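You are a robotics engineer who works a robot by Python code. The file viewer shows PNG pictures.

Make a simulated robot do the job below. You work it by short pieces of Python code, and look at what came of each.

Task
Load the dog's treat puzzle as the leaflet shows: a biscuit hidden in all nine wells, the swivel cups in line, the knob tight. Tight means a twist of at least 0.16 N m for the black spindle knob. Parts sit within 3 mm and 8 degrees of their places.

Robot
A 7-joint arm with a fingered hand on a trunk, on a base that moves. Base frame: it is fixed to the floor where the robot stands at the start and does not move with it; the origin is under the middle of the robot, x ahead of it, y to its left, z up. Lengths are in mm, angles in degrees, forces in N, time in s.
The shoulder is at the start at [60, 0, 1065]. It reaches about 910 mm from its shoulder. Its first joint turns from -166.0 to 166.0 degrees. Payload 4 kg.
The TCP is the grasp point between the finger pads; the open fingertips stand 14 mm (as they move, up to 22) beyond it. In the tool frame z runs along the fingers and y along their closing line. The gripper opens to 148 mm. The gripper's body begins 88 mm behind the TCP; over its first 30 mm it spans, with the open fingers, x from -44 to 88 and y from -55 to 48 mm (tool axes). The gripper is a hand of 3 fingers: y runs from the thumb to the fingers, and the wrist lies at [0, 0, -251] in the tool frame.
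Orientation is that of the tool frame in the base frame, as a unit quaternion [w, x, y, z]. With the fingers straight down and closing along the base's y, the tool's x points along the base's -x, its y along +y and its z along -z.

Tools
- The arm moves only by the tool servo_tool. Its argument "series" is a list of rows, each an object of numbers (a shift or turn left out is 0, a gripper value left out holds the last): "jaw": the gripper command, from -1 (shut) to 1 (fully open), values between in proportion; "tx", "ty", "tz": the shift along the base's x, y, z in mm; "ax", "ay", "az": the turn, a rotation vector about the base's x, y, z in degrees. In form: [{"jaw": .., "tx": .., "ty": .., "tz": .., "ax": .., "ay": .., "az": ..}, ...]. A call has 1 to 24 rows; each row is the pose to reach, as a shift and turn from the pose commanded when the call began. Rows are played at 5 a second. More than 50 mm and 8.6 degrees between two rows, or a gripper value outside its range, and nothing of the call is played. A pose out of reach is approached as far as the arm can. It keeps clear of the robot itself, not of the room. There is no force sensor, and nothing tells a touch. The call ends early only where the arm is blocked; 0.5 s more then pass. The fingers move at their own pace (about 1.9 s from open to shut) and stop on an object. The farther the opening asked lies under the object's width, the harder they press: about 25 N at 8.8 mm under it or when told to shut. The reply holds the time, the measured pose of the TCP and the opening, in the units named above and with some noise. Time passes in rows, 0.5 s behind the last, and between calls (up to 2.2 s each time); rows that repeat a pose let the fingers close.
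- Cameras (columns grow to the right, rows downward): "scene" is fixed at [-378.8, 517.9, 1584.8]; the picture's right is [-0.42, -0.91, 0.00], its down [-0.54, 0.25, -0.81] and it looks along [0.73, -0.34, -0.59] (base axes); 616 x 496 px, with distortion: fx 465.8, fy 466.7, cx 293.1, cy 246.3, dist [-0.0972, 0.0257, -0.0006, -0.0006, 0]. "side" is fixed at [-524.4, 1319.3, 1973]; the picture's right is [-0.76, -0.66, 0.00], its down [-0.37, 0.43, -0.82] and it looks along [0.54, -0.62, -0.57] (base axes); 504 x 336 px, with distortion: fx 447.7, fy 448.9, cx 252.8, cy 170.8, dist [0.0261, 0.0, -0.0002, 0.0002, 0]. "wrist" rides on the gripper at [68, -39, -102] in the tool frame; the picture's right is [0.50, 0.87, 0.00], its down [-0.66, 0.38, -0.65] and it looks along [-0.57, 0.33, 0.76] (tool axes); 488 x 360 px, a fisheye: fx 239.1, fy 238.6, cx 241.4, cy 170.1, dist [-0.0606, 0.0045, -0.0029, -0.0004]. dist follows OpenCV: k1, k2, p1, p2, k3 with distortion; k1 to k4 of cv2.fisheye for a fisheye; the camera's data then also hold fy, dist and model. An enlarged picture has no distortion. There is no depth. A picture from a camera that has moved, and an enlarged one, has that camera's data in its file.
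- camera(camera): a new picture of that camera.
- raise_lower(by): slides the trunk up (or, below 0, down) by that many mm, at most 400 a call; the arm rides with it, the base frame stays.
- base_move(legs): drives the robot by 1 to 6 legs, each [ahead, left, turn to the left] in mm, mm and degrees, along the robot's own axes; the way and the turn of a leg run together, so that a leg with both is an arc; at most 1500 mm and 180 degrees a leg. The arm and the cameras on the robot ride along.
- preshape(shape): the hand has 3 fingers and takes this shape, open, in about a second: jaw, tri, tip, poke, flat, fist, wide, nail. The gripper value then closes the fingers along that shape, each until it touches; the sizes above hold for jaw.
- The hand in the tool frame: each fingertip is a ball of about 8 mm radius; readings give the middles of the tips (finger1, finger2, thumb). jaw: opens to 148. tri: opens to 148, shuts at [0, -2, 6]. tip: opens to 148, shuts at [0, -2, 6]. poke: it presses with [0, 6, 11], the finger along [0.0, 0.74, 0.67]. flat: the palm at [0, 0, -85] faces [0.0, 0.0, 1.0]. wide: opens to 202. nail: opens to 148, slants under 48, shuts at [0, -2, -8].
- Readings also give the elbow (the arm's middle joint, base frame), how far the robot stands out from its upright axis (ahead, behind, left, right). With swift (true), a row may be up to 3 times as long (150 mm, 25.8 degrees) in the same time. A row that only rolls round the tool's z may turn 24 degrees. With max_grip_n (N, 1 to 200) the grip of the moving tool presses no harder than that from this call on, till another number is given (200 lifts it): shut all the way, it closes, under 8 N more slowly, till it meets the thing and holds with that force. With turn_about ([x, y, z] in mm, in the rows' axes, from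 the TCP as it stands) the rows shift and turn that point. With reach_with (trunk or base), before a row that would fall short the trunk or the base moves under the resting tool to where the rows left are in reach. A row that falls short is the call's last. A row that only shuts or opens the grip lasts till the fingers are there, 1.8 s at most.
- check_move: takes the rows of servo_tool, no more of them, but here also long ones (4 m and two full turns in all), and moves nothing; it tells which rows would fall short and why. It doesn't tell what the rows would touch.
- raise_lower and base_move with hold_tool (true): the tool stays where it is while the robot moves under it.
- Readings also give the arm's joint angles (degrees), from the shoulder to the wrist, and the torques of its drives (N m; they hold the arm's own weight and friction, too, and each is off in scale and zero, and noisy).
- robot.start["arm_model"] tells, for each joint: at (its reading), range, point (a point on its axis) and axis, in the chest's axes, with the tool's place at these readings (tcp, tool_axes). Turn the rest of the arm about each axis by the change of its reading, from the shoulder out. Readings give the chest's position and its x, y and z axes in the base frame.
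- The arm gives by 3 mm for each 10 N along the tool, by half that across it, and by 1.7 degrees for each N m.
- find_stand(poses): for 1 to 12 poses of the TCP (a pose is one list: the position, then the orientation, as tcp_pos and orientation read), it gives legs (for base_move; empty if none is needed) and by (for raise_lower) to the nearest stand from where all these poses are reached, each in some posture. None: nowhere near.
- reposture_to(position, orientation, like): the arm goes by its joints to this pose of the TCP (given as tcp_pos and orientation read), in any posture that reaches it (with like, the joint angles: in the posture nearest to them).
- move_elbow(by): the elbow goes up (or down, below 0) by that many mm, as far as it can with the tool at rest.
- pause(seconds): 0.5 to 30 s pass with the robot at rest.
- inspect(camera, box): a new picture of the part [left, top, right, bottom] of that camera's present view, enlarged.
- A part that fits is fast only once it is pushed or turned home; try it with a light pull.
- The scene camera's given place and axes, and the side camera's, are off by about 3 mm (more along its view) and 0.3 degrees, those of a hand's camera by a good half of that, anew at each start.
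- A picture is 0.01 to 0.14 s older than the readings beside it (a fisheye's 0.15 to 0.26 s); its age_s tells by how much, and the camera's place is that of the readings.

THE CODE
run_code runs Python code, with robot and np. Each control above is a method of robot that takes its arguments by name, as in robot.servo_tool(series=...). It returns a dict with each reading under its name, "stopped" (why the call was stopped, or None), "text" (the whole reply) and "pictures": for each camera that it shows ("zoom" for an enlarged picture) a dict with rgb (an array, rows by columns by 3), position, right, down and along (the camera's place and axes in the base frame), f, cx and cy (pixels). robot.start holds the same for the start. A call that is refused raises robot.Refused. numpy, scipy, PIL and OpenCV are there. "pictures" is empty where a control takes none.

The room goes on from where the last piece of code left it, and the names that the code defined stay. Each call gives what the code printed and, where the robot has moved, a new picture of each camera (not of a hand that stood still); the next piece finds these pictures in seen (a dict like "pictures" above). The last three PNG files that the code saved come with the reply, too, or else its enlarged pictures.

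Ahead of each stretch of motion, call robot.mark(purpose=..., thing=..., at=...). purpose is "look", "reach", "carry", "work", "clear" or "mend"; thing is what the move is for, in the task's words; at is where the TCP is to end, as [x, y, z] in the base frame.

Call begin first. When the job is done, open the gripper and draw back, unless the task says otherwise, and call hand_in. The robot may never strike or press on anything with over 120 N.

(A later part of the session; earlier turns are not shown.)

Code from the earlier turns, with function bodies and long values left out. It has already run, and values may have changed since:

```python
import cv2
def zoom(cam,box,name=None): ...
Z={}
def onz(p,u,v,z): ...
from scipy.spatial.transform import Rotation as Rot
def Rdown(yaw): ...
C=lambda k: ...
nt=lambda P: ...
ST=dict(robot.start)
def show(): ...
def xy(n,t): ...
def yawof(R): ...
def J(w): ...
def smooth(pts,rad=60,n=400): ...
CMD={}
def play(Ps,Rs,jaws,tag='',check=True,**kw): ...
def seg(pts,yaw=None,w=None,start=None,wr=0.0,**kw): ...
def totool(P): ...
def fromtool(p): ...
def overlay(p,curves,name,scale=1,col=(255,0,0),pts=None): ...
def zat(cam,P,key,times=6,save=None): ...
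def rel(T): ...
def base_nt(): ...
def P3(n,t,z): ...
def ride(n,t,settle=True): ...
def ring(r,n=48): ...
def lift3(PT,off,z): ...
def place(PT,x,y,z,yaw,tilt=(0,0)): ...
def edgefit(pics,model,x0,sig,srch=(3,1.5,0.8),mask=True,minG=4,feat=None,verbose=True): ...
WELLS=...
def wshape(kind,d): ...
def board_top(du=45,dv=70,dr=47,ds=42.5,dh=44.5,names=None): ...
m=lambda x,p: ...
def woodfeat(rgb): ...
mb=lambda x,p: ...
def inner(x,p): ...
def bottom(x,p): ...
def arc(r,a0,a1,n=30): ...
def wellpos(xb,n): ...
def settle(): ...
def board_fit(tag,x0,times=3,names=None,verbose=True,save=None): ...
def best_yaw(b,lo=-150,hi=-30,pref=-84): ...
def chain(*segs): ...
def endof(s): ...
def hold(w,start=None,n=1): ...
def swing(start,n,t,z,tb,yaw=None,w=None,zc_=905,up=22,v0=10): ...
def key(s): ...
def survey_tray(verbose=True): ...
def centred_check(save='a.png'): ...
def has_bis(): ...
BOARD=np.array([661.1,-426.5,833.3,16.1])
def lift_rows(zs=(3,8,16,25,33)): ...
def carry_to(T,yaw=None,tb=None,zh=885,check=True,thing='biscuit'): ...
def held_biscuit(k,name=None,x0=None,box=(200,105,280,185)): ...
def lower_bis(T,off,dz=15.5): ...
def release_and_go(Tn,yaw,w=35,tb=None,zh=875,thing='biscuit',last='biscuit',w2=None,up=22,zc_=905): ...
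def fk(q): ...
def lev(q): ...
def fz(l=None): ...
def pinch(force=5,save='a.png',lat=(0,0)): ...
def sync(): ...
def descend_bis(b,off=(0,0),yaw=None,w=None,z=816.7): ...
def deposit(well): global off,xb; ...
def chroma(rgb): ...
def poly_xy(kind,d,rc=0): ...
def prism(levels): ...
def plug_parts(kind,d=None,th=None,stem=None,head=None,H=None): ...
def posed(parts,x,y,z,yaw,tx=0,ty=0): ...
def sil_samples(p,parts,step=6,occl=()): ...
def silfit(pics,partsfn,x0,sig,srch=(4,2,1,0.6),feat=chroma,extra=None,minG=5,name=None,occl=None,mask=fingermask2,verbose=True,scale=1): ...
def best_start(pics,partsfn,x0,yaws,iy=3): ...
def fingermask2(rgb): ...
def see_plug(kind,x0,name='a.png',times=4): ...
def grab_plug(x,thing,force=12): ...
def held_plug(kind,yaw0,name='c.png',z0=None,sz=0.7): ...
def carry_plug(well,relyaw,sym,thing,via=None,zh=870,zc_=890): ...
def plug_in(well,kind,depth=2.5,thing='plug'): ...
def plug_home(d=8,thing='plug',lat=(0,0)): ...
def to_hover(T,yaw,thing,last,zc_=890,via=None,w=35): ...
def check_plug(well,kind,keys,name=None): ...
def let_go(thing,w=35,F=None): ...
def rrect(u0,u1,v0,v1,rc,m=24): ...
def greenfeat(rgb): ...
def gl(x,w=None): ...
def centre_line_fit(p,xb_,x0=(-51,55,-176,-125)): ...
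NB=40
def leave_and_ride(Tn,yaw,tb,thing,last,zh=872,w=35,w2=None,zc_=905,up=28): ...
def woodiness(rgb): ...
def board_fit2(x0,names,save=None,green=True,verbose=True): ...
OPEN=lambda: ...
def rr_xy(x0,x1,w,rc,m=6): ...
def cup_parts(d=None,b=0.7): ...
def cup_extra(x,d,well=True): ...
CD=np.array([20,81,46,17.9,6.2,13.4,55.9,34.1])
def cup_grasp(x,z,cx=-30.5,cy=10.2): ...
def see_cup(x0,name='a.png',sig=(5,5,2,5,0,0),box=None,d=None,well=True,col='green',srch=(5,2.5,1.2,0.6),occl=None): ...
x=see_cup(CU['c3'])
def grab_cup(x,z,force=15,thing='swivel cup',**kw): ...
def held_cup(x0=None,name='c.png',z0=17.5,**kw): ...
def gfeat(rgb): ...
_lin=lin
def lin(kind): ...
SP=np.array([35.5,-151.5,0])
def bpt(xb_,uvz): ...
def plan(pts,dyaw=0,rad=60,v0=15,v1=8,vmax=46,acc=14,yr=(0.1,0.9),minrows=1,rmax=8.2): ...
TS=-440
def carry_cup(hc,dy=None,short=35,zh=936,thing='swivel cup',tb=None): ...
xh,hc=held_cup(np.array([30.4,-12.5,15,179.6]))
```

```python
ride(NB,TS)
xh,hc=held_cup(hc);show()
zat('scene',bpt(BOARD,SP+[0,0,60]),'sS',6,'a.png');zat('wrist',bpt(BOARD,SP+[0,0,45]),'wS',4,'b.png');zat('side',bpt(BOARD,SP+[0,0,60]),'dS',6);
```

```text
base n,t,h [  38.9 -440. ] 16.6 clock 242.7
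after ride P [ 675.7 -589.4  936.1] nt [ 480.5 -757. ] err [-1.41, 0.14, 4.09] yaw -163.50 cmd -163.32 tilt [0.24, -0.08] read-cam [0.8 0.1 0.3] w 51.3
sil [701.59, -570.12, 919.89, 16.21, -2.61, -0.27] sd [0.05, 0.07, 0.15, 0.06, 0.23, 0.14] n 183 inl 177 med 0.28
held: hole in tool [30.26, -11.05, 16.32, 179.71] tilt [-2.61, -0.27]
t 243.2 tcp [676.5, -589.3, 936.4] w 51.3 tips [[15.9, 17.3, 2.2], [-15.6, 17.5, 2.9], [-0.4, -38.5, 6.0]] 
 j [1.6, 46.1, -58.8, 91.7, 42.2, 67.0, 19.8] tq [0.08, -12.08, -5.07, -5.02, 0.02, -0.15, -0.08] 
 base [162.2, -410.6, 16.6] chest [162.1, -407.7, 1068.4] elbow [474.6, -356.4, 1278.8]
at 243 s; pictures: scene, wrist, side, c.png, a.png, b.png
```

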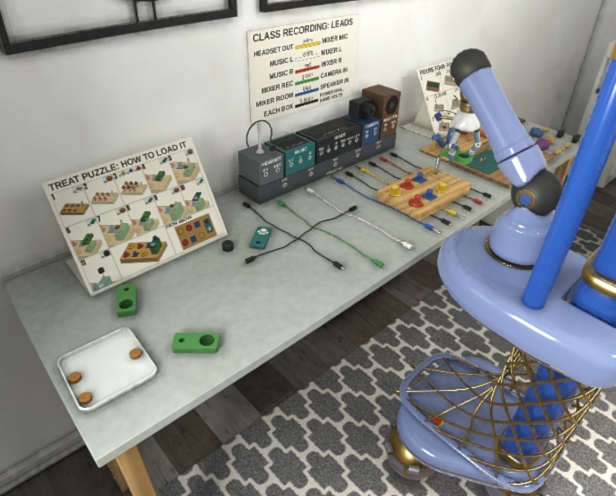

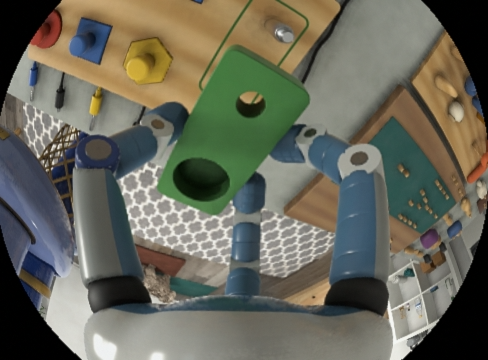

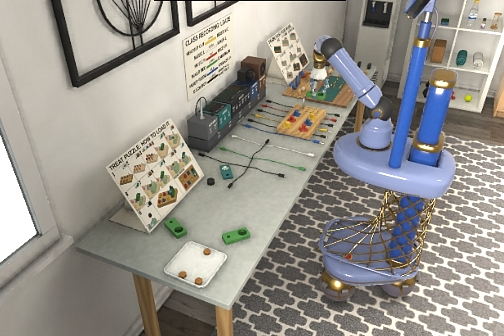

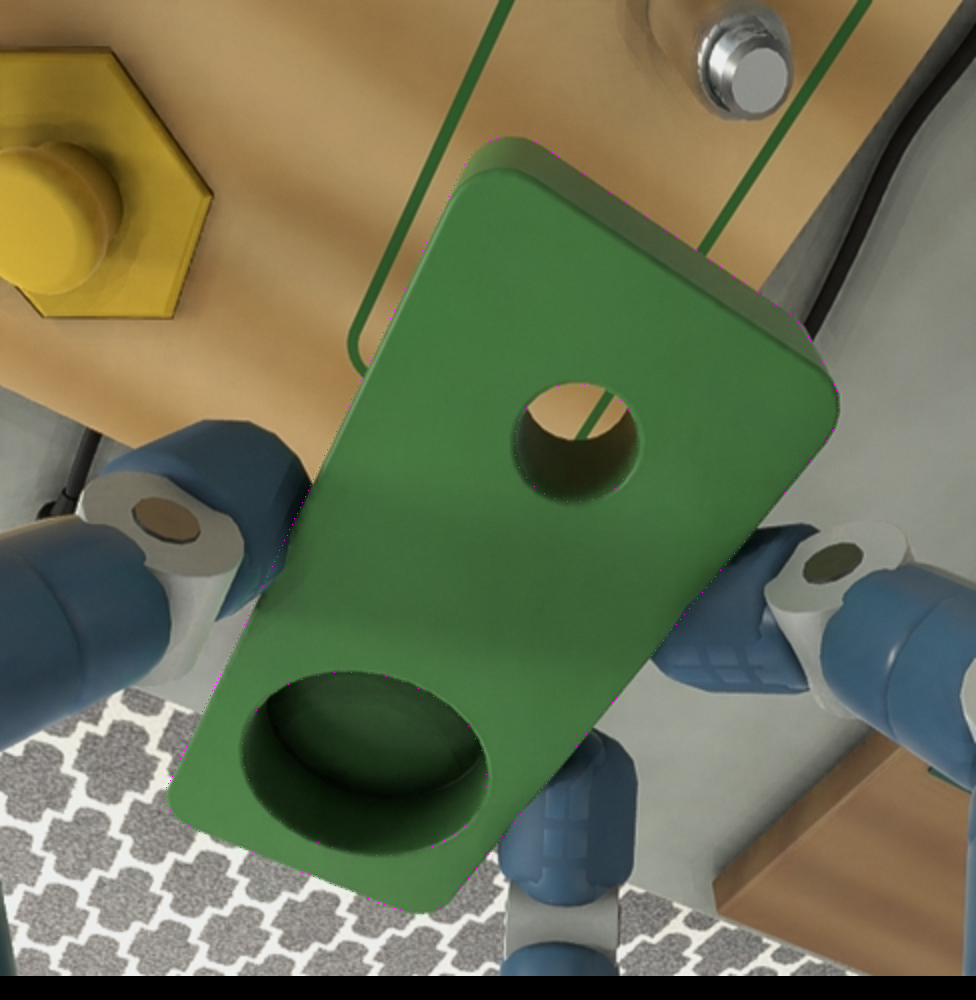

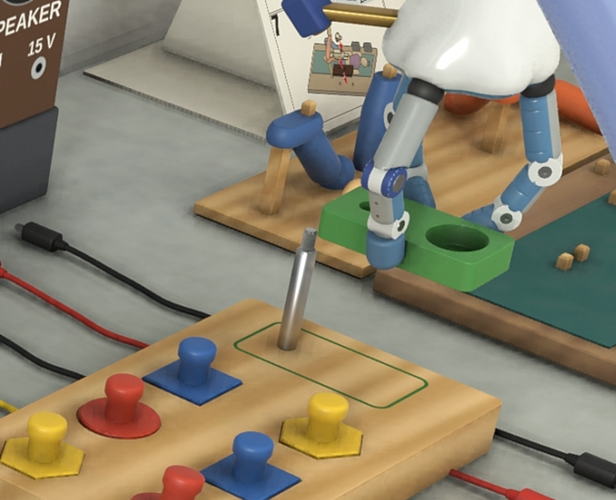

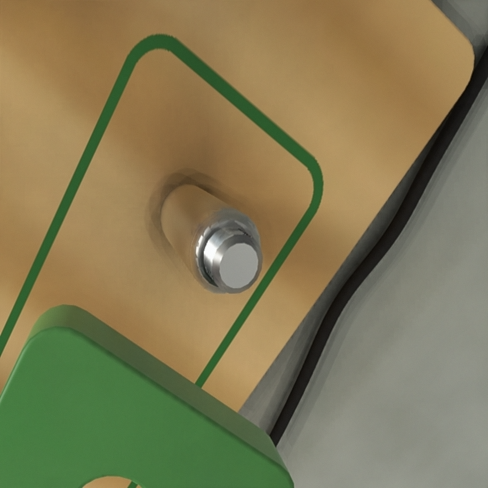

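```python
def sp_parts(d=12,hs=63,dt=8,ht=75):
    rr=lambda D: ring(D/2,24)[0]
    return [prism([(rr(d),0),(rr(d),hs-1.2),(rr(d-2.4),hs)]),prism([(rr(dt),hs),(rr(dt),ht-0.8),(rr(dt-1.6),ht)])]
xbA=np.array([661.3,-426.91,832.87,16.05])
fn=lambda x: posed(sp_parts(*x[2:]),*bpt(xbA,[x[0],x[1],0]),0)
xsp=silfit([C('wA_3')],fn,[35.5,-151.5,12,63,8,75],[2,0.3,1,3,1,3],feat=None,name='a.png',scale=2,srch=(2,1,0.6),mask=None)
p=C('sS');xs=edgefit([p],lambda x,p: place(gl([-48.1,58.2,-177.2,-125.8],1.15),*x[:4]),BOARD,[5,5,0,0],feat=greenfeat,srch=(2,1,.6))
fn=lambda x: posed(sp_parts(*x[2:]),*bpt(xs,[x[0],x[1],0]),0)
xsp2=silfit([p],fn,[35.5,-151.5,12,63,8,75],[2,0.3,1,3,1,3],feat=None,srch=(2,1,0.6),mask=None)
xb=board_fit2(BOARD,[],save='b.png')
def see_tip(x0,name=None,r=3.2):
    k=key('wt');zat('wrist',x0,k,6);p=C(k)
    m=lambda x,p: place(lift3(ring(x[2],36),(0,0),0),x[0],x[1],x0[2],0)
    x=edgefit([p],m,[x0[0],x0[1],r],[2,2,0.3],srch=(1.2,0.7,0.4),mask=None)
    if name: overlay(p,[m(x,p)[0]],name,2)
    return np.r_[x[:2],x0[2]]
print('pred',bpt(xb,SP+[0,0,75]),'picked',onz(C('wS'),238,265,xb[2]+75))
tip=see_tip(onz(C('wS'),238,265,xb[2]+75),'c.png');print(tip,Rot.from_euler('z',-xb[3],degrees=True).apply(tip-xb[:3]))
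```

```text
sil [35.31, -151.05, 11.94, 64.55, 7.76, 76.58] sd [0.04, 0.23, 0.07, 0.25, 0.12, 0.15] n 96 inl 96 med 0.11
fit [660.09, -425.76, 833.3, 16.1] sd [0.13, 0.24] n 143 inl 127 med 0.42
sil [36.16, -151.4, 11.89, 63.0, 7.63, 75.85] sd [0.23, 0.35, 0.22, 3.0, 0.54, 0.79] n 37 inl 36 med 0.08
fit [660.81, -425.5, 835.15, 16.0, -0.03, -0.03] sd [0.16, 0.08, 0.27, 0.06, 0.08, 0.07] n 122 inl 117 med 0.18
pred [ 736.7 -561.3  910.2] picked [ 736.6 -561.6  910.2]
fit [736.59, -561.69, 3.01] sd [0.02, 0.02, 0.02] n 33 inl 33 med 0.11
[ 736.6 -561.7  910.2] [  35.3 -151.8   75. ]
at 243 s; pictures: a.png, b.png, c.png
```

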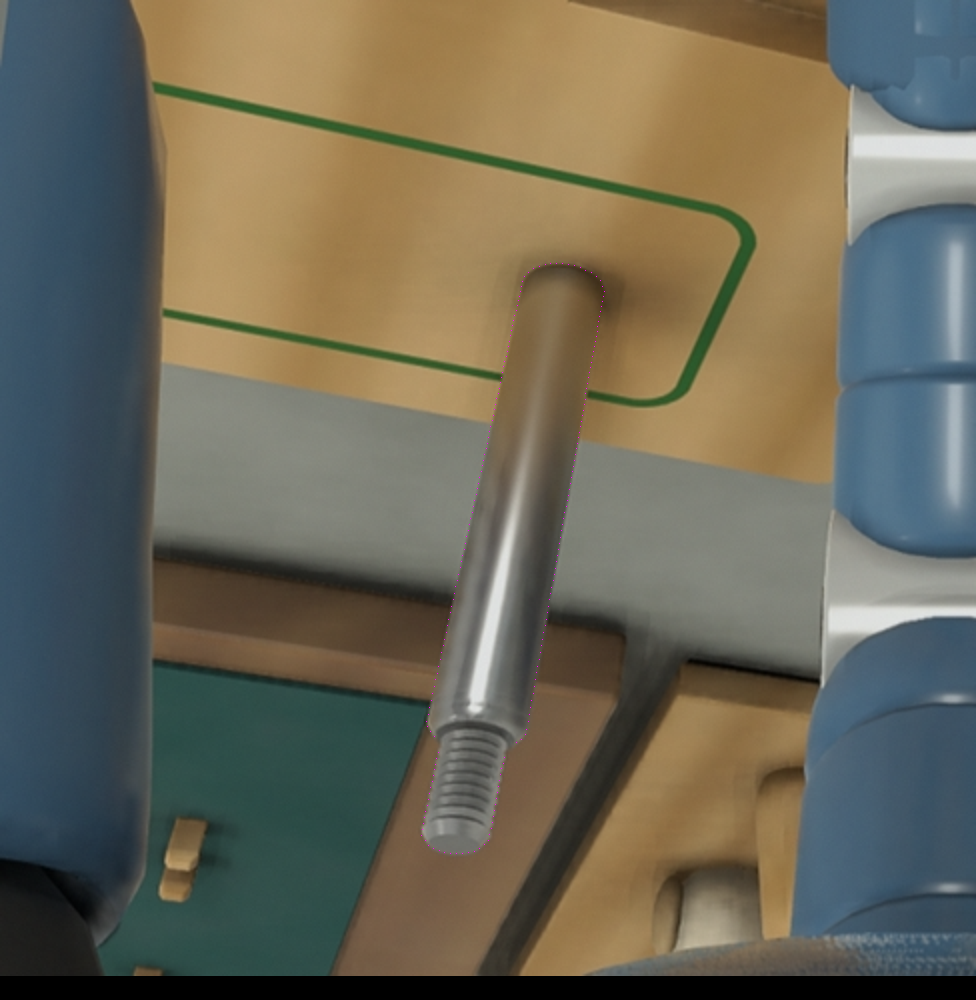

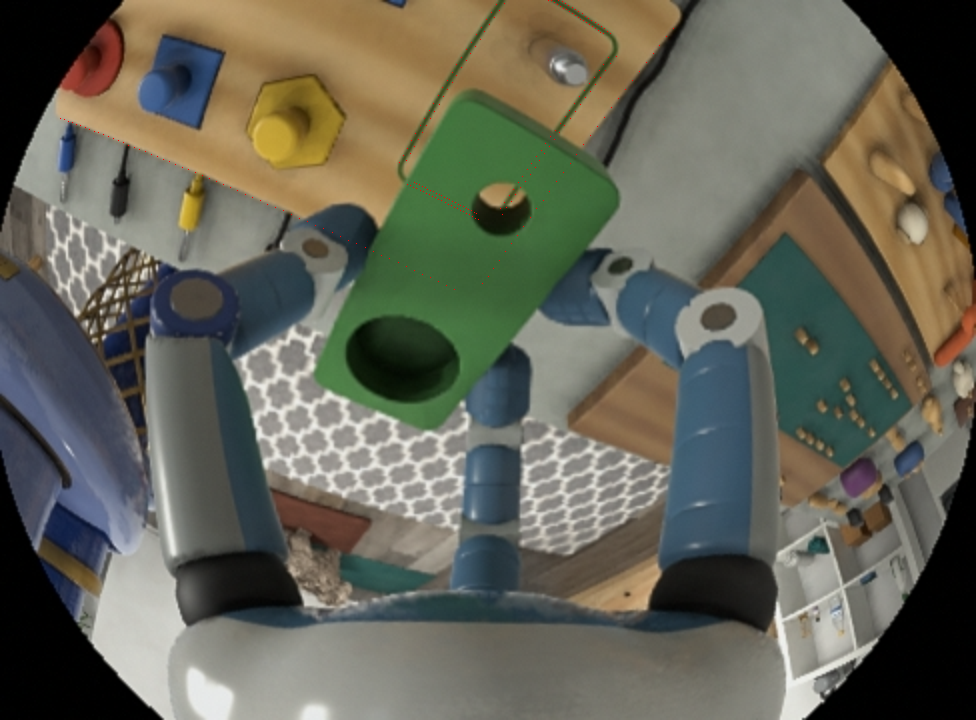

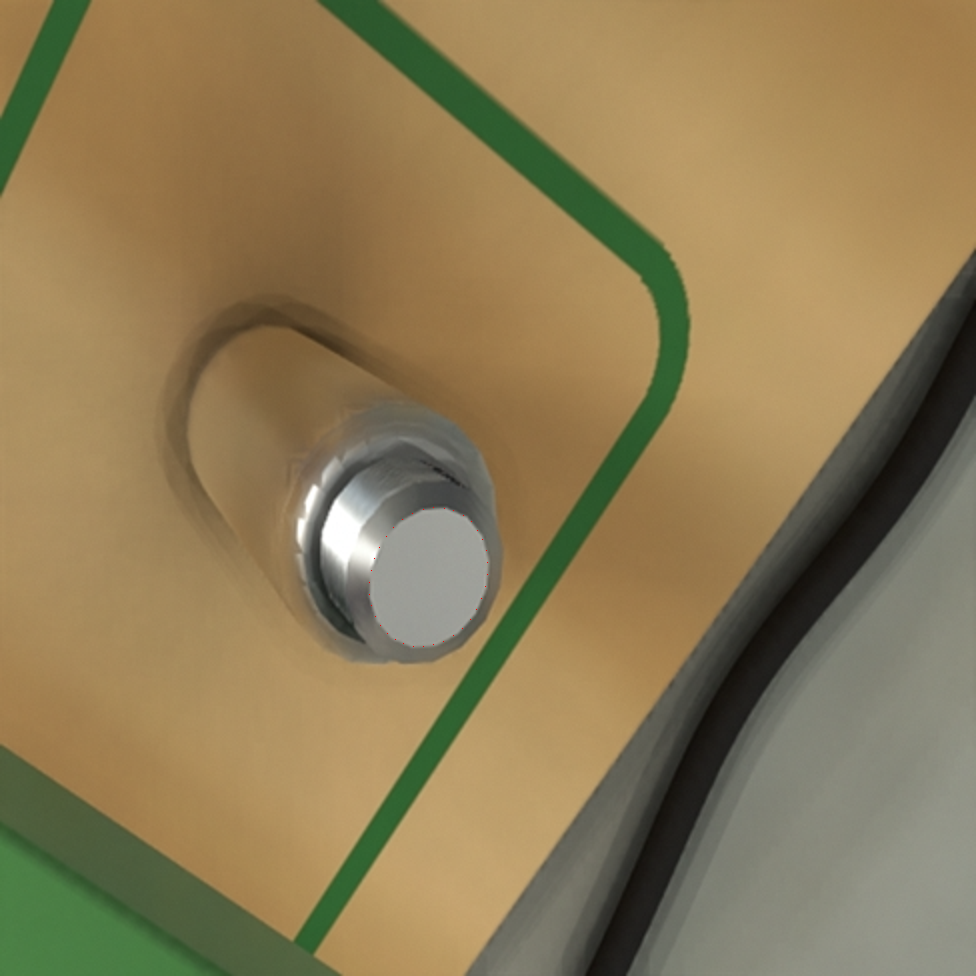

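```python
SP=np.array([35.4,-151.5,0]);SPH=76.5;BZT=833.2
def objR(x): return Rot.from_rotvec([x[4],x[5],0],degrees=True)*Rot.from_euler('z',x[3],degrees=True)
def tool_for(xh,Pd,yawd):
    """command pose that puts the held thing (pose xh in the picture frame) at Pd, level, with yaw yawd"""
    dR=Rot.from_euler('z',yawd,degrees=True)*objR(xh).inv()
    Pt=np.array(Pd)+dR.apply(ST['P']-xh[:3])
    return CMD['P']+(Pt-ST['P']),dR*CMD['R']
def interp_R(R0,R1,us):
    rv=(R1*R0.inv()).as_rotvec();return [Rot.from_rotvec(rv*u)*R0 for u in us]
def move_held(pts,R1,tag,ur=0.55,**kw):
    Ps,_=plan([CMD['P']]+list(pts),0,**kw);n=len(Ps)
    return play(list(Ps),interp_R(CMD['R'],R1,np.clip((np.arange(n)+1)/n/ur,0,1)),[None]*n,tag=tag)
sync()
T,R1=tool_for(xh,[tip[0],tip[1],BZT+67],16.1);T[2]+=ST['P'][2]-CMD['P'][2]
robot.mark(purpose='carry',thing='swivel cup',at=[float(a) for a in T])
move_held([[T[0],T[1],CMD['P'][2]-2],T],R1,'onto tip',rad=5,v0=8,v1=2.5,acc=3,vmax=14);print('F',round(fz(),1));settle()
xh,hc=held_cup(hc);xb=board_fit2(BOARD,[],save='b.png')
print('hole - spindle',np.round(xh[:3]-bpt(xb,SP),2).tolist(),'yaw',xh[3]-xb[3])
zat('wrist',xh[:3]+[0,0,14],'wS2',6,'a.png');
```

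```text
onto tip rows 7 clock 245.0 P [ 710.9 -582.   914.9] err [0.19, -0.38, -0.74] yaw -163.46 tilt [2.94, -0.02] w 51.5 read-cam [0.3 1.1 0.1]
F -0.3
settled P [ 710.8 -582.   915. ] err [0.1, -0.39, -0.65] yaw -163.46 tilt [2.94, -0.03] w 51.5 tips [[15.9, 17.3, 2.2], [-15.6, 17.5, 2.9], [-0.4, -38.5, 6.0]] tq [-0.15, -14.14, -5.22, -4.78, 0.06, -0.01, -0.06]
sil [736.82, -561.43, 900.61, 16.68, -0.15, -0.78] sd [0.06, 0.11, 0.19, 0.07, 0.29, 0.14] n 177 inl 164 med 0.39
held: hole in tool [30.54, -11.61, 15.43, 180.14] tilt [-0.15, -0.78]
fit [660.57, -426.26, 833.08, 16.15, 0.0, -0.74] sd [0.2, 0.09, 0.23, 0.08, 0.05, 0.15] n 118 inl 118 med 0.11
hole - spindle [0.1, 0.5, 67.52] yaw 0.5284718634022454
at 246 s; pictures: scene, wrist, side, c.png, b.png, a.png
```

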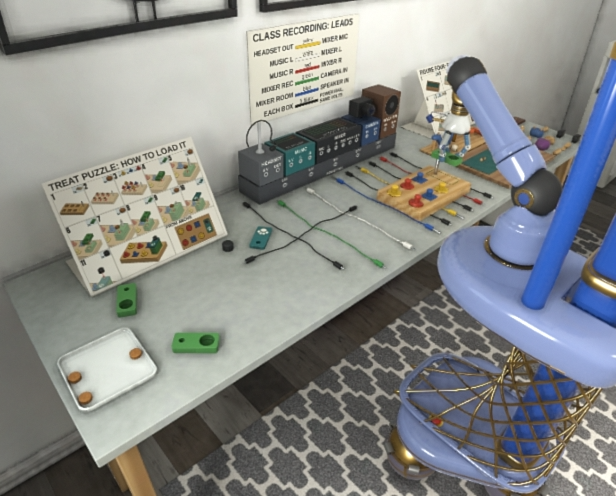

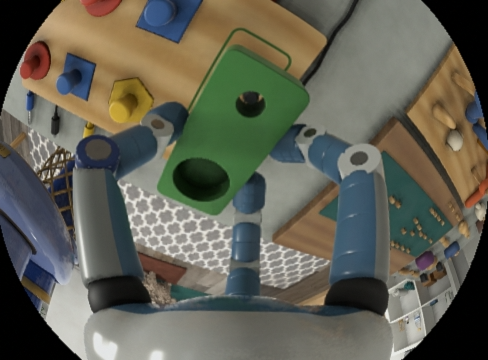

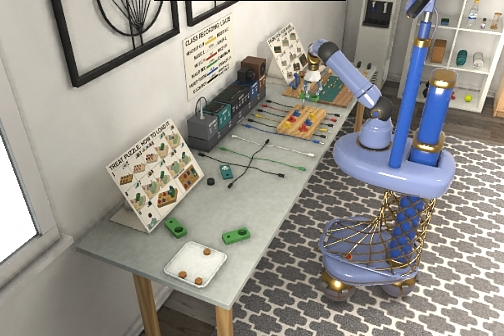

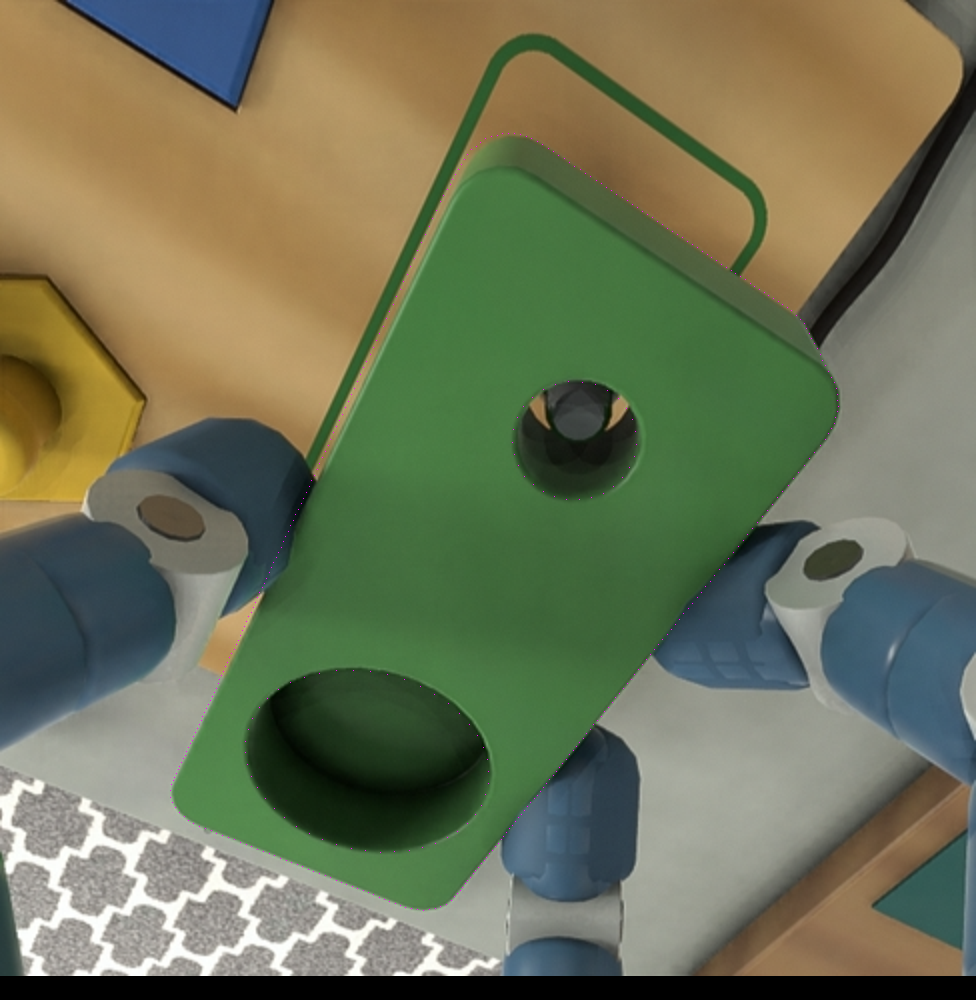

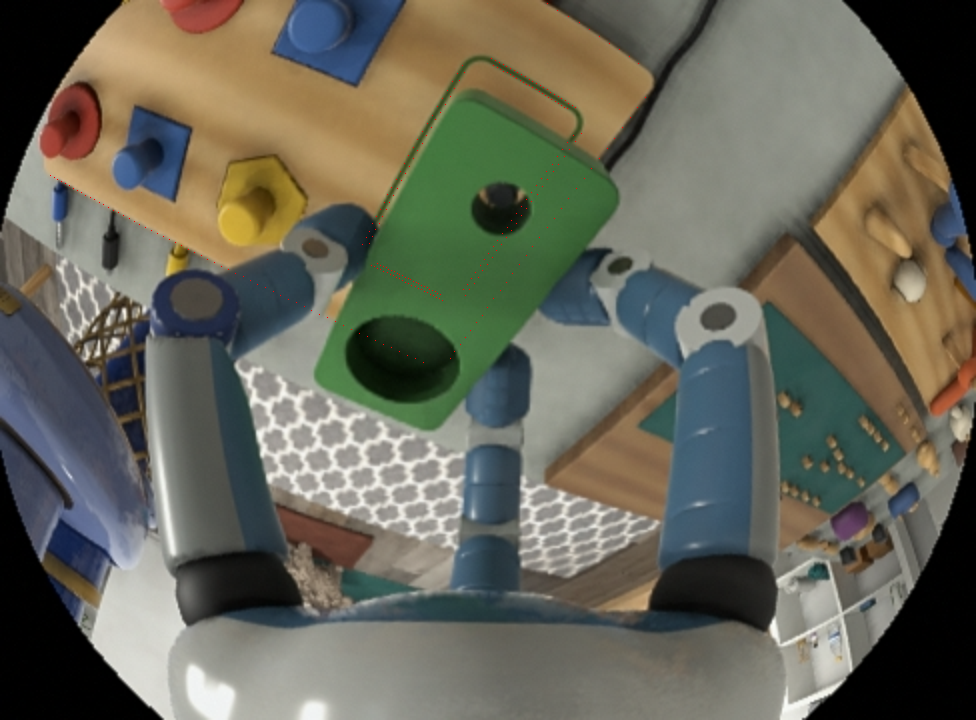

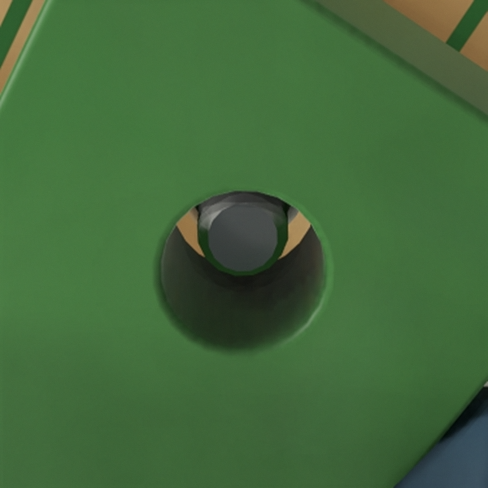

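```python
p=C('wS2');zt=BZT+SPH
m=lambda x,p: place(lift3(ring(x[2],36),(0,0),0),x[0],x[1],zt,0)
t0=onz(p,243,236,zt);xt=edgefit([p],m,[t0[0],t0[1],3.0],[2,2,0.2],srch=(0.6,0.4),mask=None)
zc_=ST['P'][2]-16.3+CD[3]
m2=lambda x,p: place(lift3(ring(x[2],36),(0,0),0),x[0],x[1],zc_,0)
t0=onz(p,243,271,zc_);xo=edgefit([p],m2,[t0[0],t0[1],6.7],[2,2,0.3],srch=(0.6,0.4),mask=None)
print('hole-tip',np.round(xo[:2]-xt[:2],2))
l=np.r_[-(xo[:2]-xt[:2])*0.7,0];P,R=CMD['P'],CMD['R']
robot.mark(purpose='carry',thing='swivel cup',at=[float(a) for a in P-[0,0,66]])
play([P+l-[0,0,1.5],P+l-[0,0,4],P+l-[0,0,7]],[R]*3,[None]*3,tag='shoulder');print('F',round(fz(),1));show()
```

```text
fit [736.68, -561.9, 2.98] sd [0.03, 0.03, 0.02] n 35 inl 31 med 0.35
fit [736.49, -562.18, 6.76] sd [0.04, 0.03, 0.02] n 27 inl 26 med 0.40
hole-tip [-0.2 -0.3]
shoulder rows 3 clock 246.4 P [ 711.8 -581.4  908. ] err [0.97, -0.01, -0.68] yaw -163.47 tilt [2.97, 0.08] w 51.5 read-cam [ 0.1 -0.5  0.2]
F -0.8
t 246.4 tcp [711.9, -581.9, 908.2] w 51.5 tips [[15.9, 17.3, 2.2], [-15.6, 17.5, 2.9], [-0.4, -38.5, 6.0]] 
 j [6.4, 51.7, -53.8, 83.6, 45.4, 69.3, 22.2] tq [-0.14, -14.38, -5.16, -4.48, 0.08, -0.1, -0.08] 
 base [162.1, -410.4, 16.6] chest [162.2, -407.6, 1068.4] elbow [495.9, -370.1, 1256.0]
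at 246 s; pictures: scene, wrist, side
```

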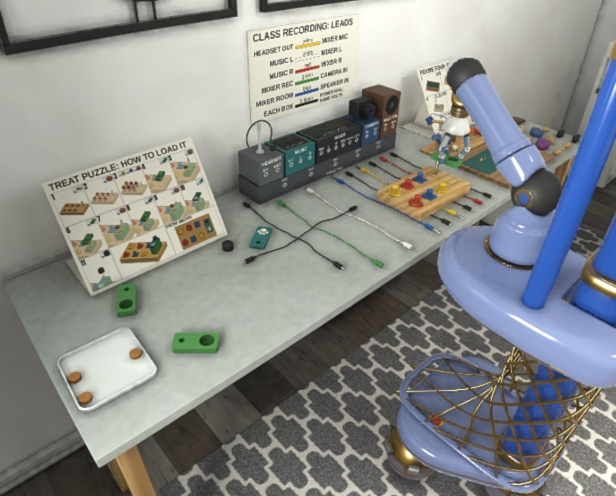

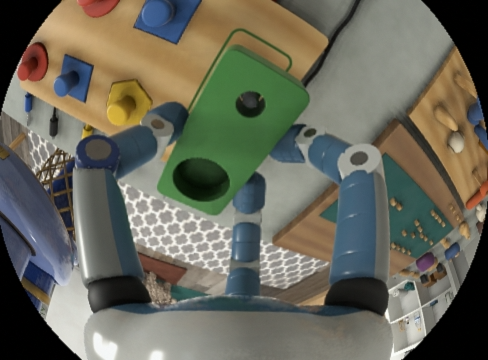

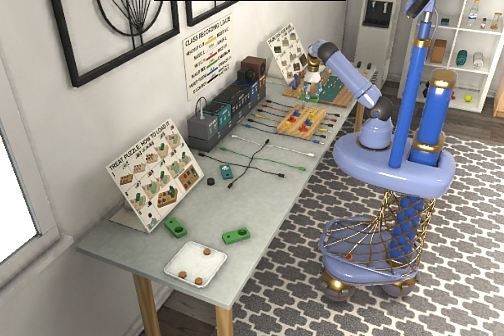

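```python
def slide_down(d,tag='slide'):
    P,R=CMD['P'],CMD['R'];Ps,_=plan([P,P-[0,0,d]],0,v0=5,v1=2.5,acc=2.5,vmax=10)
    play(list(Ps),[R]*len(Ps),[None]*len(Ps),tag=tag);print('F',round(fz(),1),'tips',ST['fingertips']);return fz()
F=slide_down(59.8)
xh,hc=held_cup(hc)
zat('scene',bpt(BOARD,SP+[-25,0,20]),'sS',6,'a.png');zat('side',bpt(BOARD,SP+[-25,0,20]),'dS',6,'b.png');
```

```text
slide rows 9 clock 248.6 P [ 711.2 -580.4  848.9] err [0.32, 1.03, 0.03] yaw -163.44 tilt [2.9, 0.01] w 51.5 read-cam [ 1.3 -0.5 -0.9]
F 0.2 tips [[15.9, 17.3, 2.2], [-16.3, 16.9, 2.1], [-0.4, -38.5, 6.0]]
sil [738.16, -559.11, 835.92, 16.61, 0.32, -0.81] sd [0.06, 0.09, 0.24, 0.08, 0.3, 0.19] n 163 inl 150 med 0.43
held: hole in tool [31.74, -12.07, 13.99, 180.06] tilt [0.32, -0.81]
at 249 s; pictures: scene, wrist, side, c.png, a.png, b.png
```

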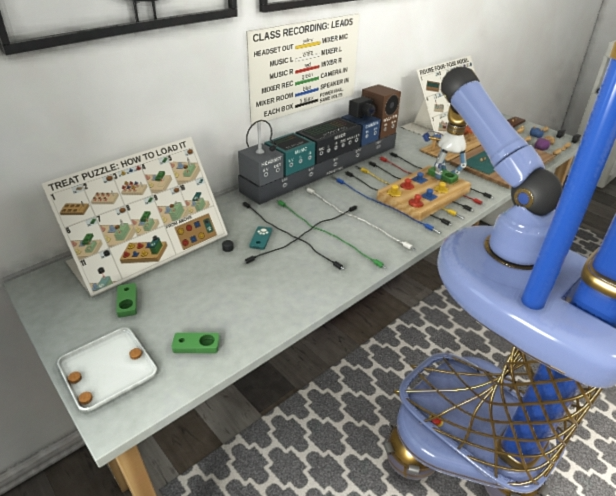

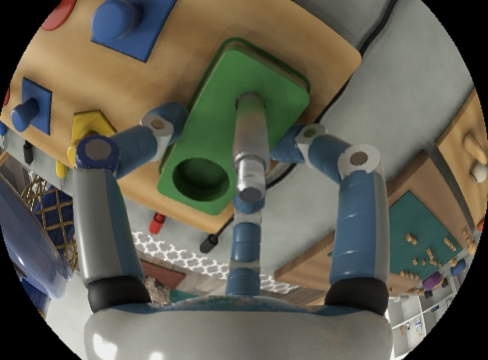

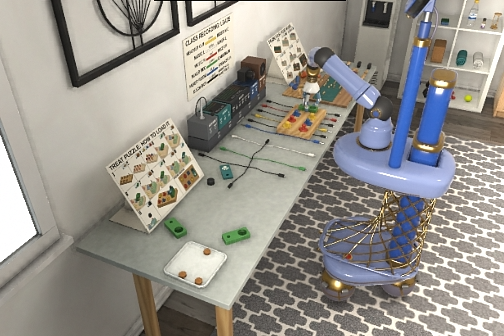

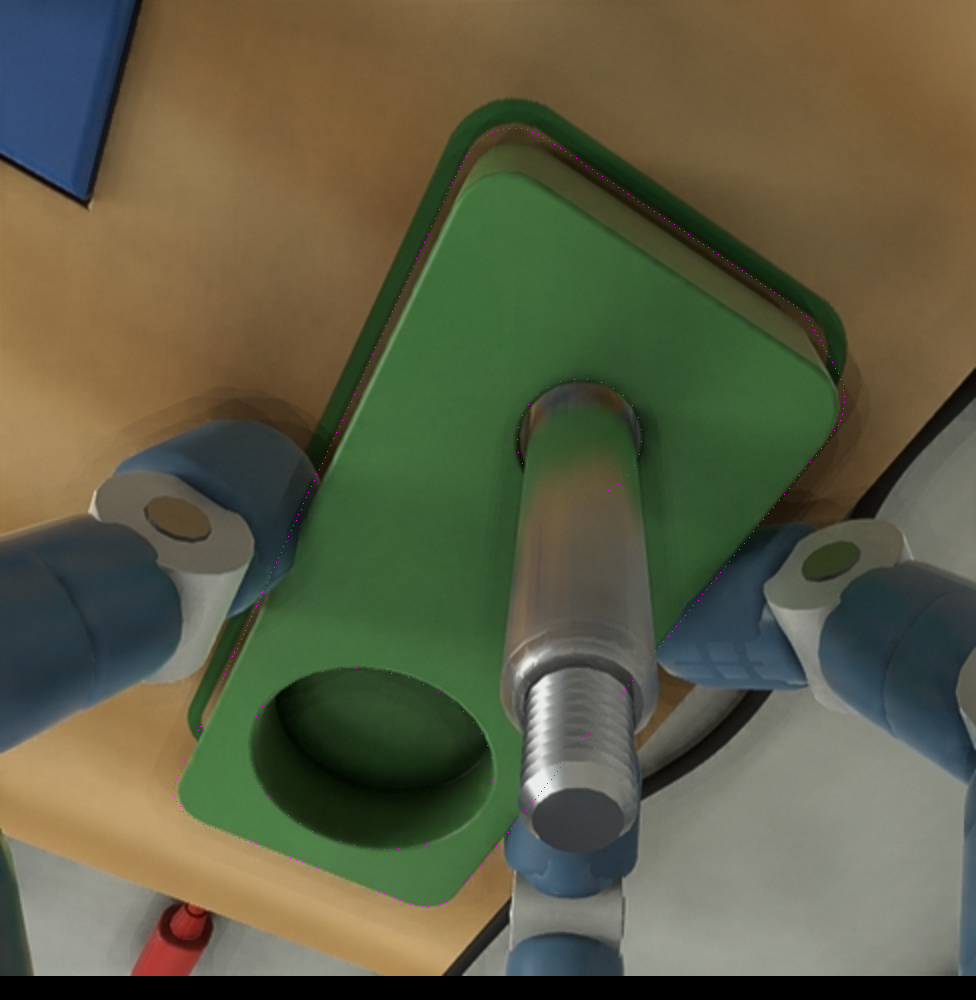

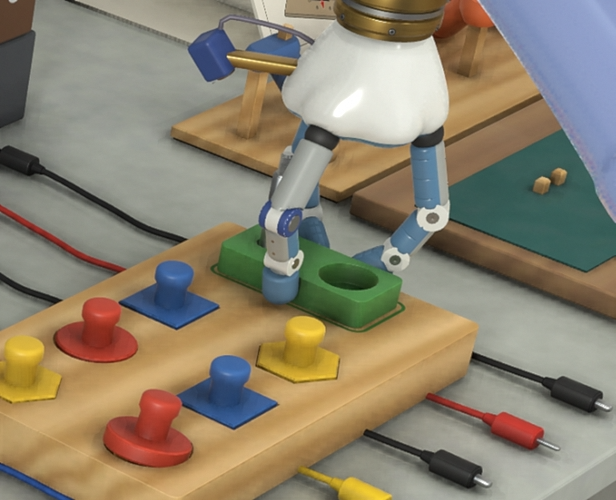

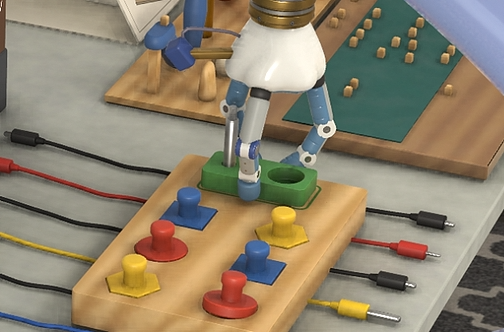

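```python
zat('scene',wellpos(BOARD,'sqB')+[20,20,0],'sS',6,'a.png');zat('side',wellpos(BOARD,'sqB')+[20,0,0],'dS',6)
XS={'scene':np.array([660.5,-425.4,832.8,16.1]),'side':np.array([660.8,-426.6,832.5,16.1])}
def check_plug(well,keys,name=None):
    kind=WELLS[well][2];pics=[C(k) for k in keys];xs=np.array([660.55,-425.6,832.7,16.1]);W=wellpos(xs,well)
    def fn(x):
        parts=posed(plug_parts(kind),*x);parts[0][:,2]=np.maximum(parts[0][:,2],xs[2]);return parts
    x=silfit(pics,fn,[W[0],W[1],W[2]-6,xs[3],0,0],[1,1,3,0 if kind=='round' else 3,5,5],feat=lin(kind),mask=None,name=name,verbose=False,scale=2,srch=(3,2,1,.6))
    print(well,'offset',np.round(x[:3]-W,1),'yaw',round(x[3]-xs[3],1),'tilt',np.round(x[4:6],1))
for w in WELLS: check_plug(w,['sS','dS'],'b.png' if w=='roundB' else None)
```

```text
hexA offset [ 0.7 -1.5 -8.3] yaw 0.1 tilt [-0.4 -0.5]
roundA offset [ 1.  -1.7 -8.4] yaw 0.0 tilt [ 0.1 -0.8]
sqA offset [ 0.1  0.2 -7.1] yaw -0.0 tilt [-0.3 -0.2]
roundB offset [ 0.1  1.4 -3.2] yaw 0.0 tilt [12.2  1.3]
sqB offset [ 0.3  0.5 -7.4] yaw 0.4 tilt [-0.5 -0.1]
hexB offset [ 1.1 -1.4 -8. ] yaw -0.5 tilt [-0.8  0. ]
at 249 s; pictures: a.png
```

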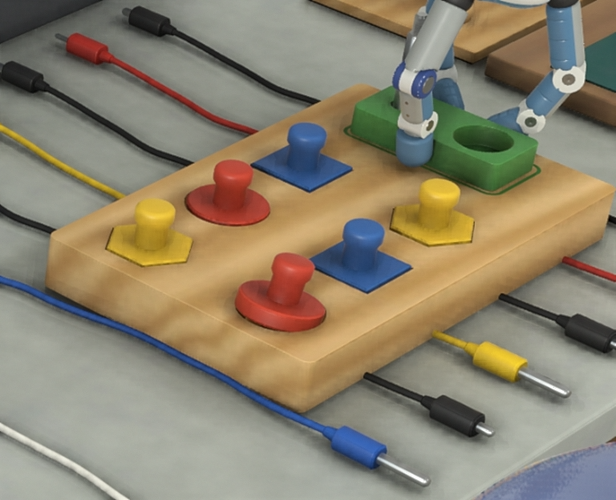

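```python
def release_cup(dz=1.2,thing='swivel cup',w1=66,w2=80):
    P=CMD['P']-[0,0,dz];R=CMD['R']
    robot.mark(purpose='clear',thing=thing,at=[float(a) for a in P])
    play([P]*4,[R]*4,[None,J(w1),J(w1),J(w2)],tag='release');print(ST['fingertips'],round(fz(),1))
release_cup()
zat('scene',bpt(BOARD,SP+[-25,0,20]),'sS',6,'a.png');Z['tmp']=zoom('wrist',[140,20,330,230],'b.png')
```

```text
release rows 4 clock 251.0 P [ 711.  -581.   850.6] err [0.14, 0.44, 3.01] yaw -163.46 tilt [2.57, 0.1] w 82.8 read-cam [-0.3 -0.5 -0.6]
[[42.3, 24.0, 5.2], [-48.2, 25.6, 4.4], [0.0, -48.3, 6.2]] 5.9
at 251 s; pictures: scene, wrist, side, a.png, b.png
```

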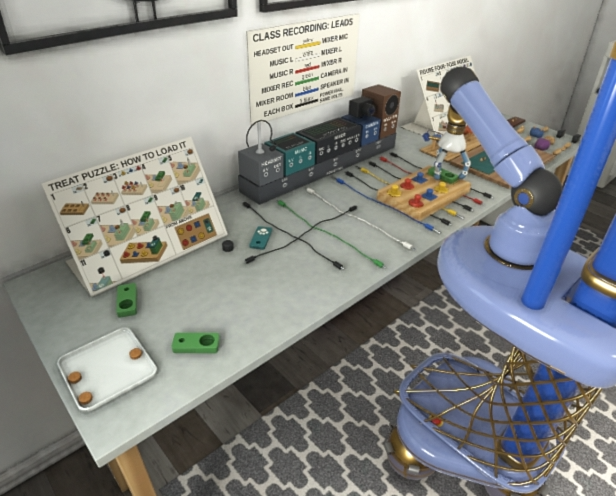

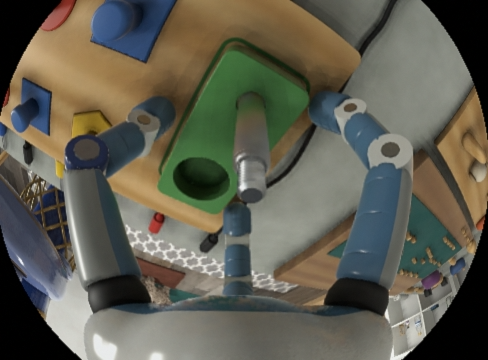

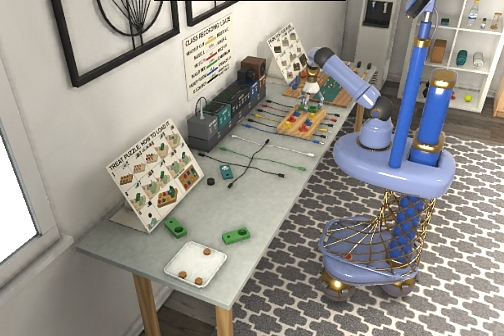

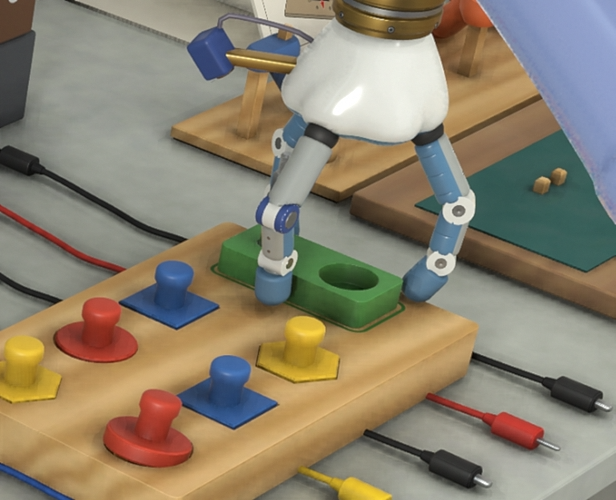

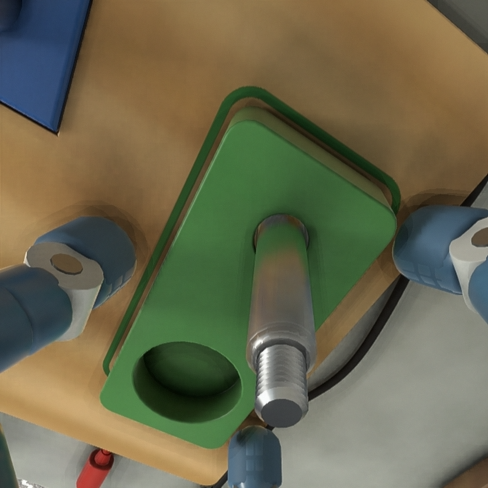

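```python
pb=wellpos(BOARD,'roundB')+[-0.4,2,-2.7];Rt=Rot.from_rotvec([12.2,1.3,0],degrees=True);axp=Rt.apply([0,0,1])
T=pb+72*axp;R1=Rt*Rdown(-100);P_=CMD['P']
robot.mark(purpose='mend',thing='red round plug',at=[float(a) for a in T])
Ps,_=plan([P_,P_+[0,0,95],np.r_[T[:2]+[8,-35],935],T],0,rad=[18,60],v0=10,v1=3,acc=9,vmax=34);n=len(Ps)
i0=int(np.argmax(Ps[:,2]>P_[2]+70));u=np.clip((np.arange(n)-i0)/(n-2-i0),0,1);print(n,i0,Ps[:i0+3])
play(list(Ps),interp_R(CMD['R'],R1,u),[J(36) if i>i0 else None for i in range(n)],tag='to red');settle()
k=key('wp');zat('wrist',pb+15*axp,k,4)
def fn(x):
    parts=posed(plug_parts('round'),*x);parts[0][:,2]=np.maximum(parts[0][:,2],BZT-0.3);return parts
xr=silfit([C(k)],fn,[*pb,0,12.2,1.3],[4,4,1,0,4,4],feat=lin('round'),name='a.png',scale=2)
zat('scene',bpt(BOARD,SP+[-25,0,20]),'sS',6,'b.png');
```

```text
13 3 [[ 710.9 -581.4  857.5]
 [ 710.9 -581.4  876.4]
 [ 710.9 -581.4  904.1]
 [ 708.9 -578.3  937.1]
 [ 691.5 -551.1  941.2]
 [ 673.3 -522.7  939.9]]
to red rows 13 clock 253.9 P [ 598.7 -384.7  900.8] err [-0.96, 0.27, -0.12] yaw -99.70 tilt [12.13, 1.45] w 35.8 read-cam [ 0.3 -1.   0.1]
settled P [ 598.8 -385.   901. ] err [-0.87, -0.09, 0.04] yaw -99.84 tilt [12.18, 1.42] w 35.8 tips [[22.0, 12.3, 6.3], [-22.3, 12.9, 5.8], [0.1, -25.7, 5.7]] tq [-0.11, -8.98, -2.21, -4.62, 0.12, 0.14, -0.05]
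sil [596.98, -369.95, 830.42, 0.0, 12.11, 2.15] sd [0.05, 0.05, 0.17, 0.29, 0.51] n 107 inl 107 med 0.20
at 254 s; pictures: scene, wrist, side, a.png, b.png
```

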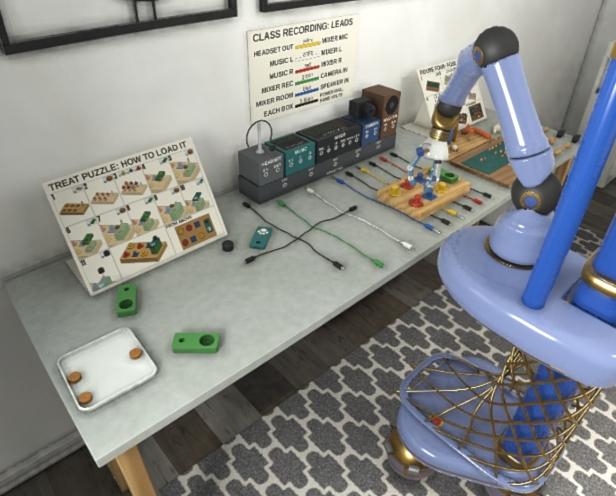

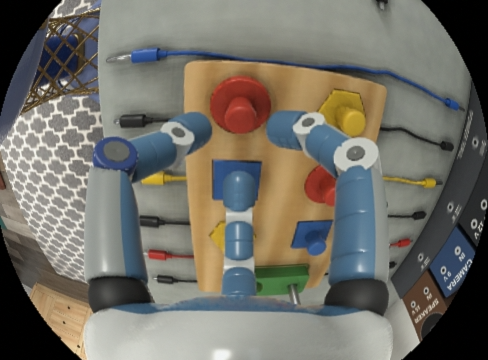

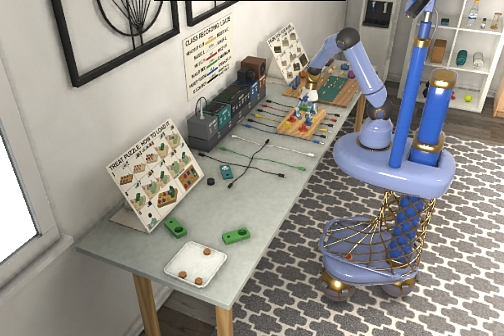

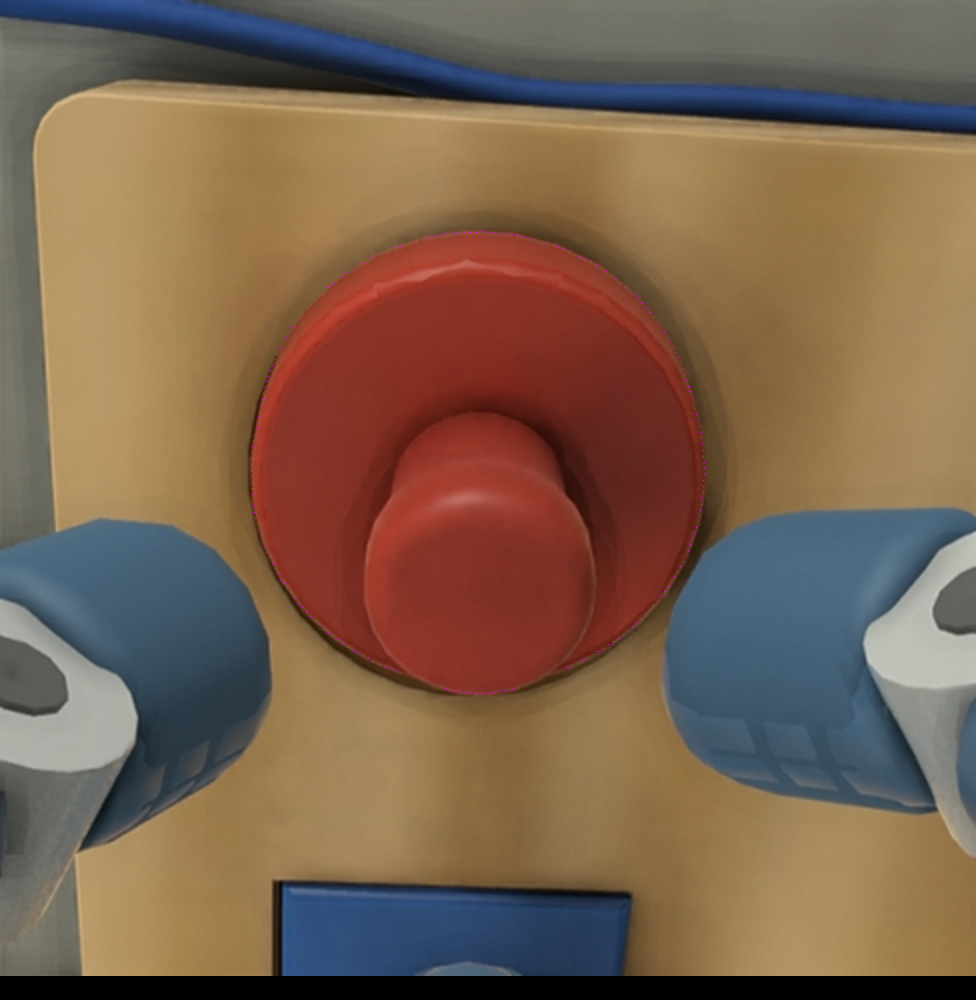

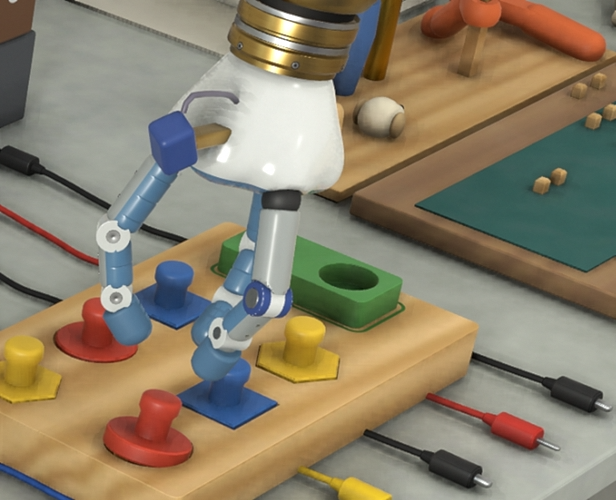

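```python
Rt=Rot.from_rotvec([xr[4],xr[5],0],degrees=True);axp=Rt.apply([0,0,1]);G=rel(xr[:3]+27.8*axp);R1=Rt*Rdown(-122)
Ps,_=plan([CMD['P'],G+22*axp,G],0,rad=10,v0=10,v1=3,acc=5);n=len(Ps)
Rs=interp_R(CMD['R'],R1,np.clip((np.arange(n)+1)/3,0,1))
play(list(Ps)+[G]*2,Rs+[R1]*2,[J(31)]*(n+1)+[-1],tag='grab',max_grip_n=12);print(ST['fingertips'],round(fz(),1))
Z['tmp']=zoom('wrist',[180,75,302,197],'a.png')
W=wellpos(BOARD,'roundB');b0=G-24.5*axp;R2=Rdown(-112);Ps=[];Rs=[]
for dz,u in [(4,0.15),(8,0.5),(10.5,0.85),(11,1)]:
    R_=interp_R(R1,R2,[u])[0];b=np.r_[b0[:2]*(1-u)+rel(W)[:2]*u,b0[2]+dz-3*u];Ps.append(b-R_.apply([0,0,24.5]));Rs.append(R_)
play(Ps,Rs,[None]*4,tag='level');settle()
xh=held_plug('round',0,z0=24.3,sz=1.5)
xb=board_fit2(BOARD,['roundB'],green=False,save='b.png');print('miss',xh[:3]-wellpos(xb,'roundB'))
```

```text
grab rows 7 clock 256.9 P [ 599.1 -375.9  857.4] err [0.18, -0.16, -0.11] yaw -121.27 tilt [12.15, 2.27] w 12.5 read-cam [-0.2  1.1 -0.5]
[[13.5, 8.0, 5.9], [-13.7, 7.1, 5.4], [0.5, -12.9, 6.0]] 0.2
level rows 4 clock 258.2 P [ 599.  -371.5  866.8] err [0.75, 0.05, 0.65] yaw -111.84 tilt [-0.15, -0.25] w 12.9 read-cam [-0.   0.3 -0.3]
settled P [ 599.2 -371.6  866.7] err [0.89, -0.05, 0.55] yaw -111.88 tilt [-0.15, -0.24] w 12.9 tips [[13.1, 6.7, 6.0], [-13.3, 5.8, 4.8], [-0.2, -13.3, 4.9]] tq [-0.09, -8.95, -2.94, -4.14, 0.01, -0.05, -0.06]
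sil [599.17, -372.3, 842.04, 0.0, -0.87, 0.89] sd [0.05, 0.14, 0.21, 0.41, 0.31] n 59 inl 59 med 0.15
held plug tool [-0.6  0.1 24.6] rel yaw 111.88 tilt [-0.9  0.9]
fit [661.83, -426.68, 833.33, 16.12, -0.04, -0.0] sd [0.07, 0.17, 0.1, 0.05, 0.08, 0.05] n 67 inl 67 med 0.08
miss [ 0.  -0.4  8.7]
at 259 s; pictures: scene, wrist, side, a.png, c.png, b.png
```

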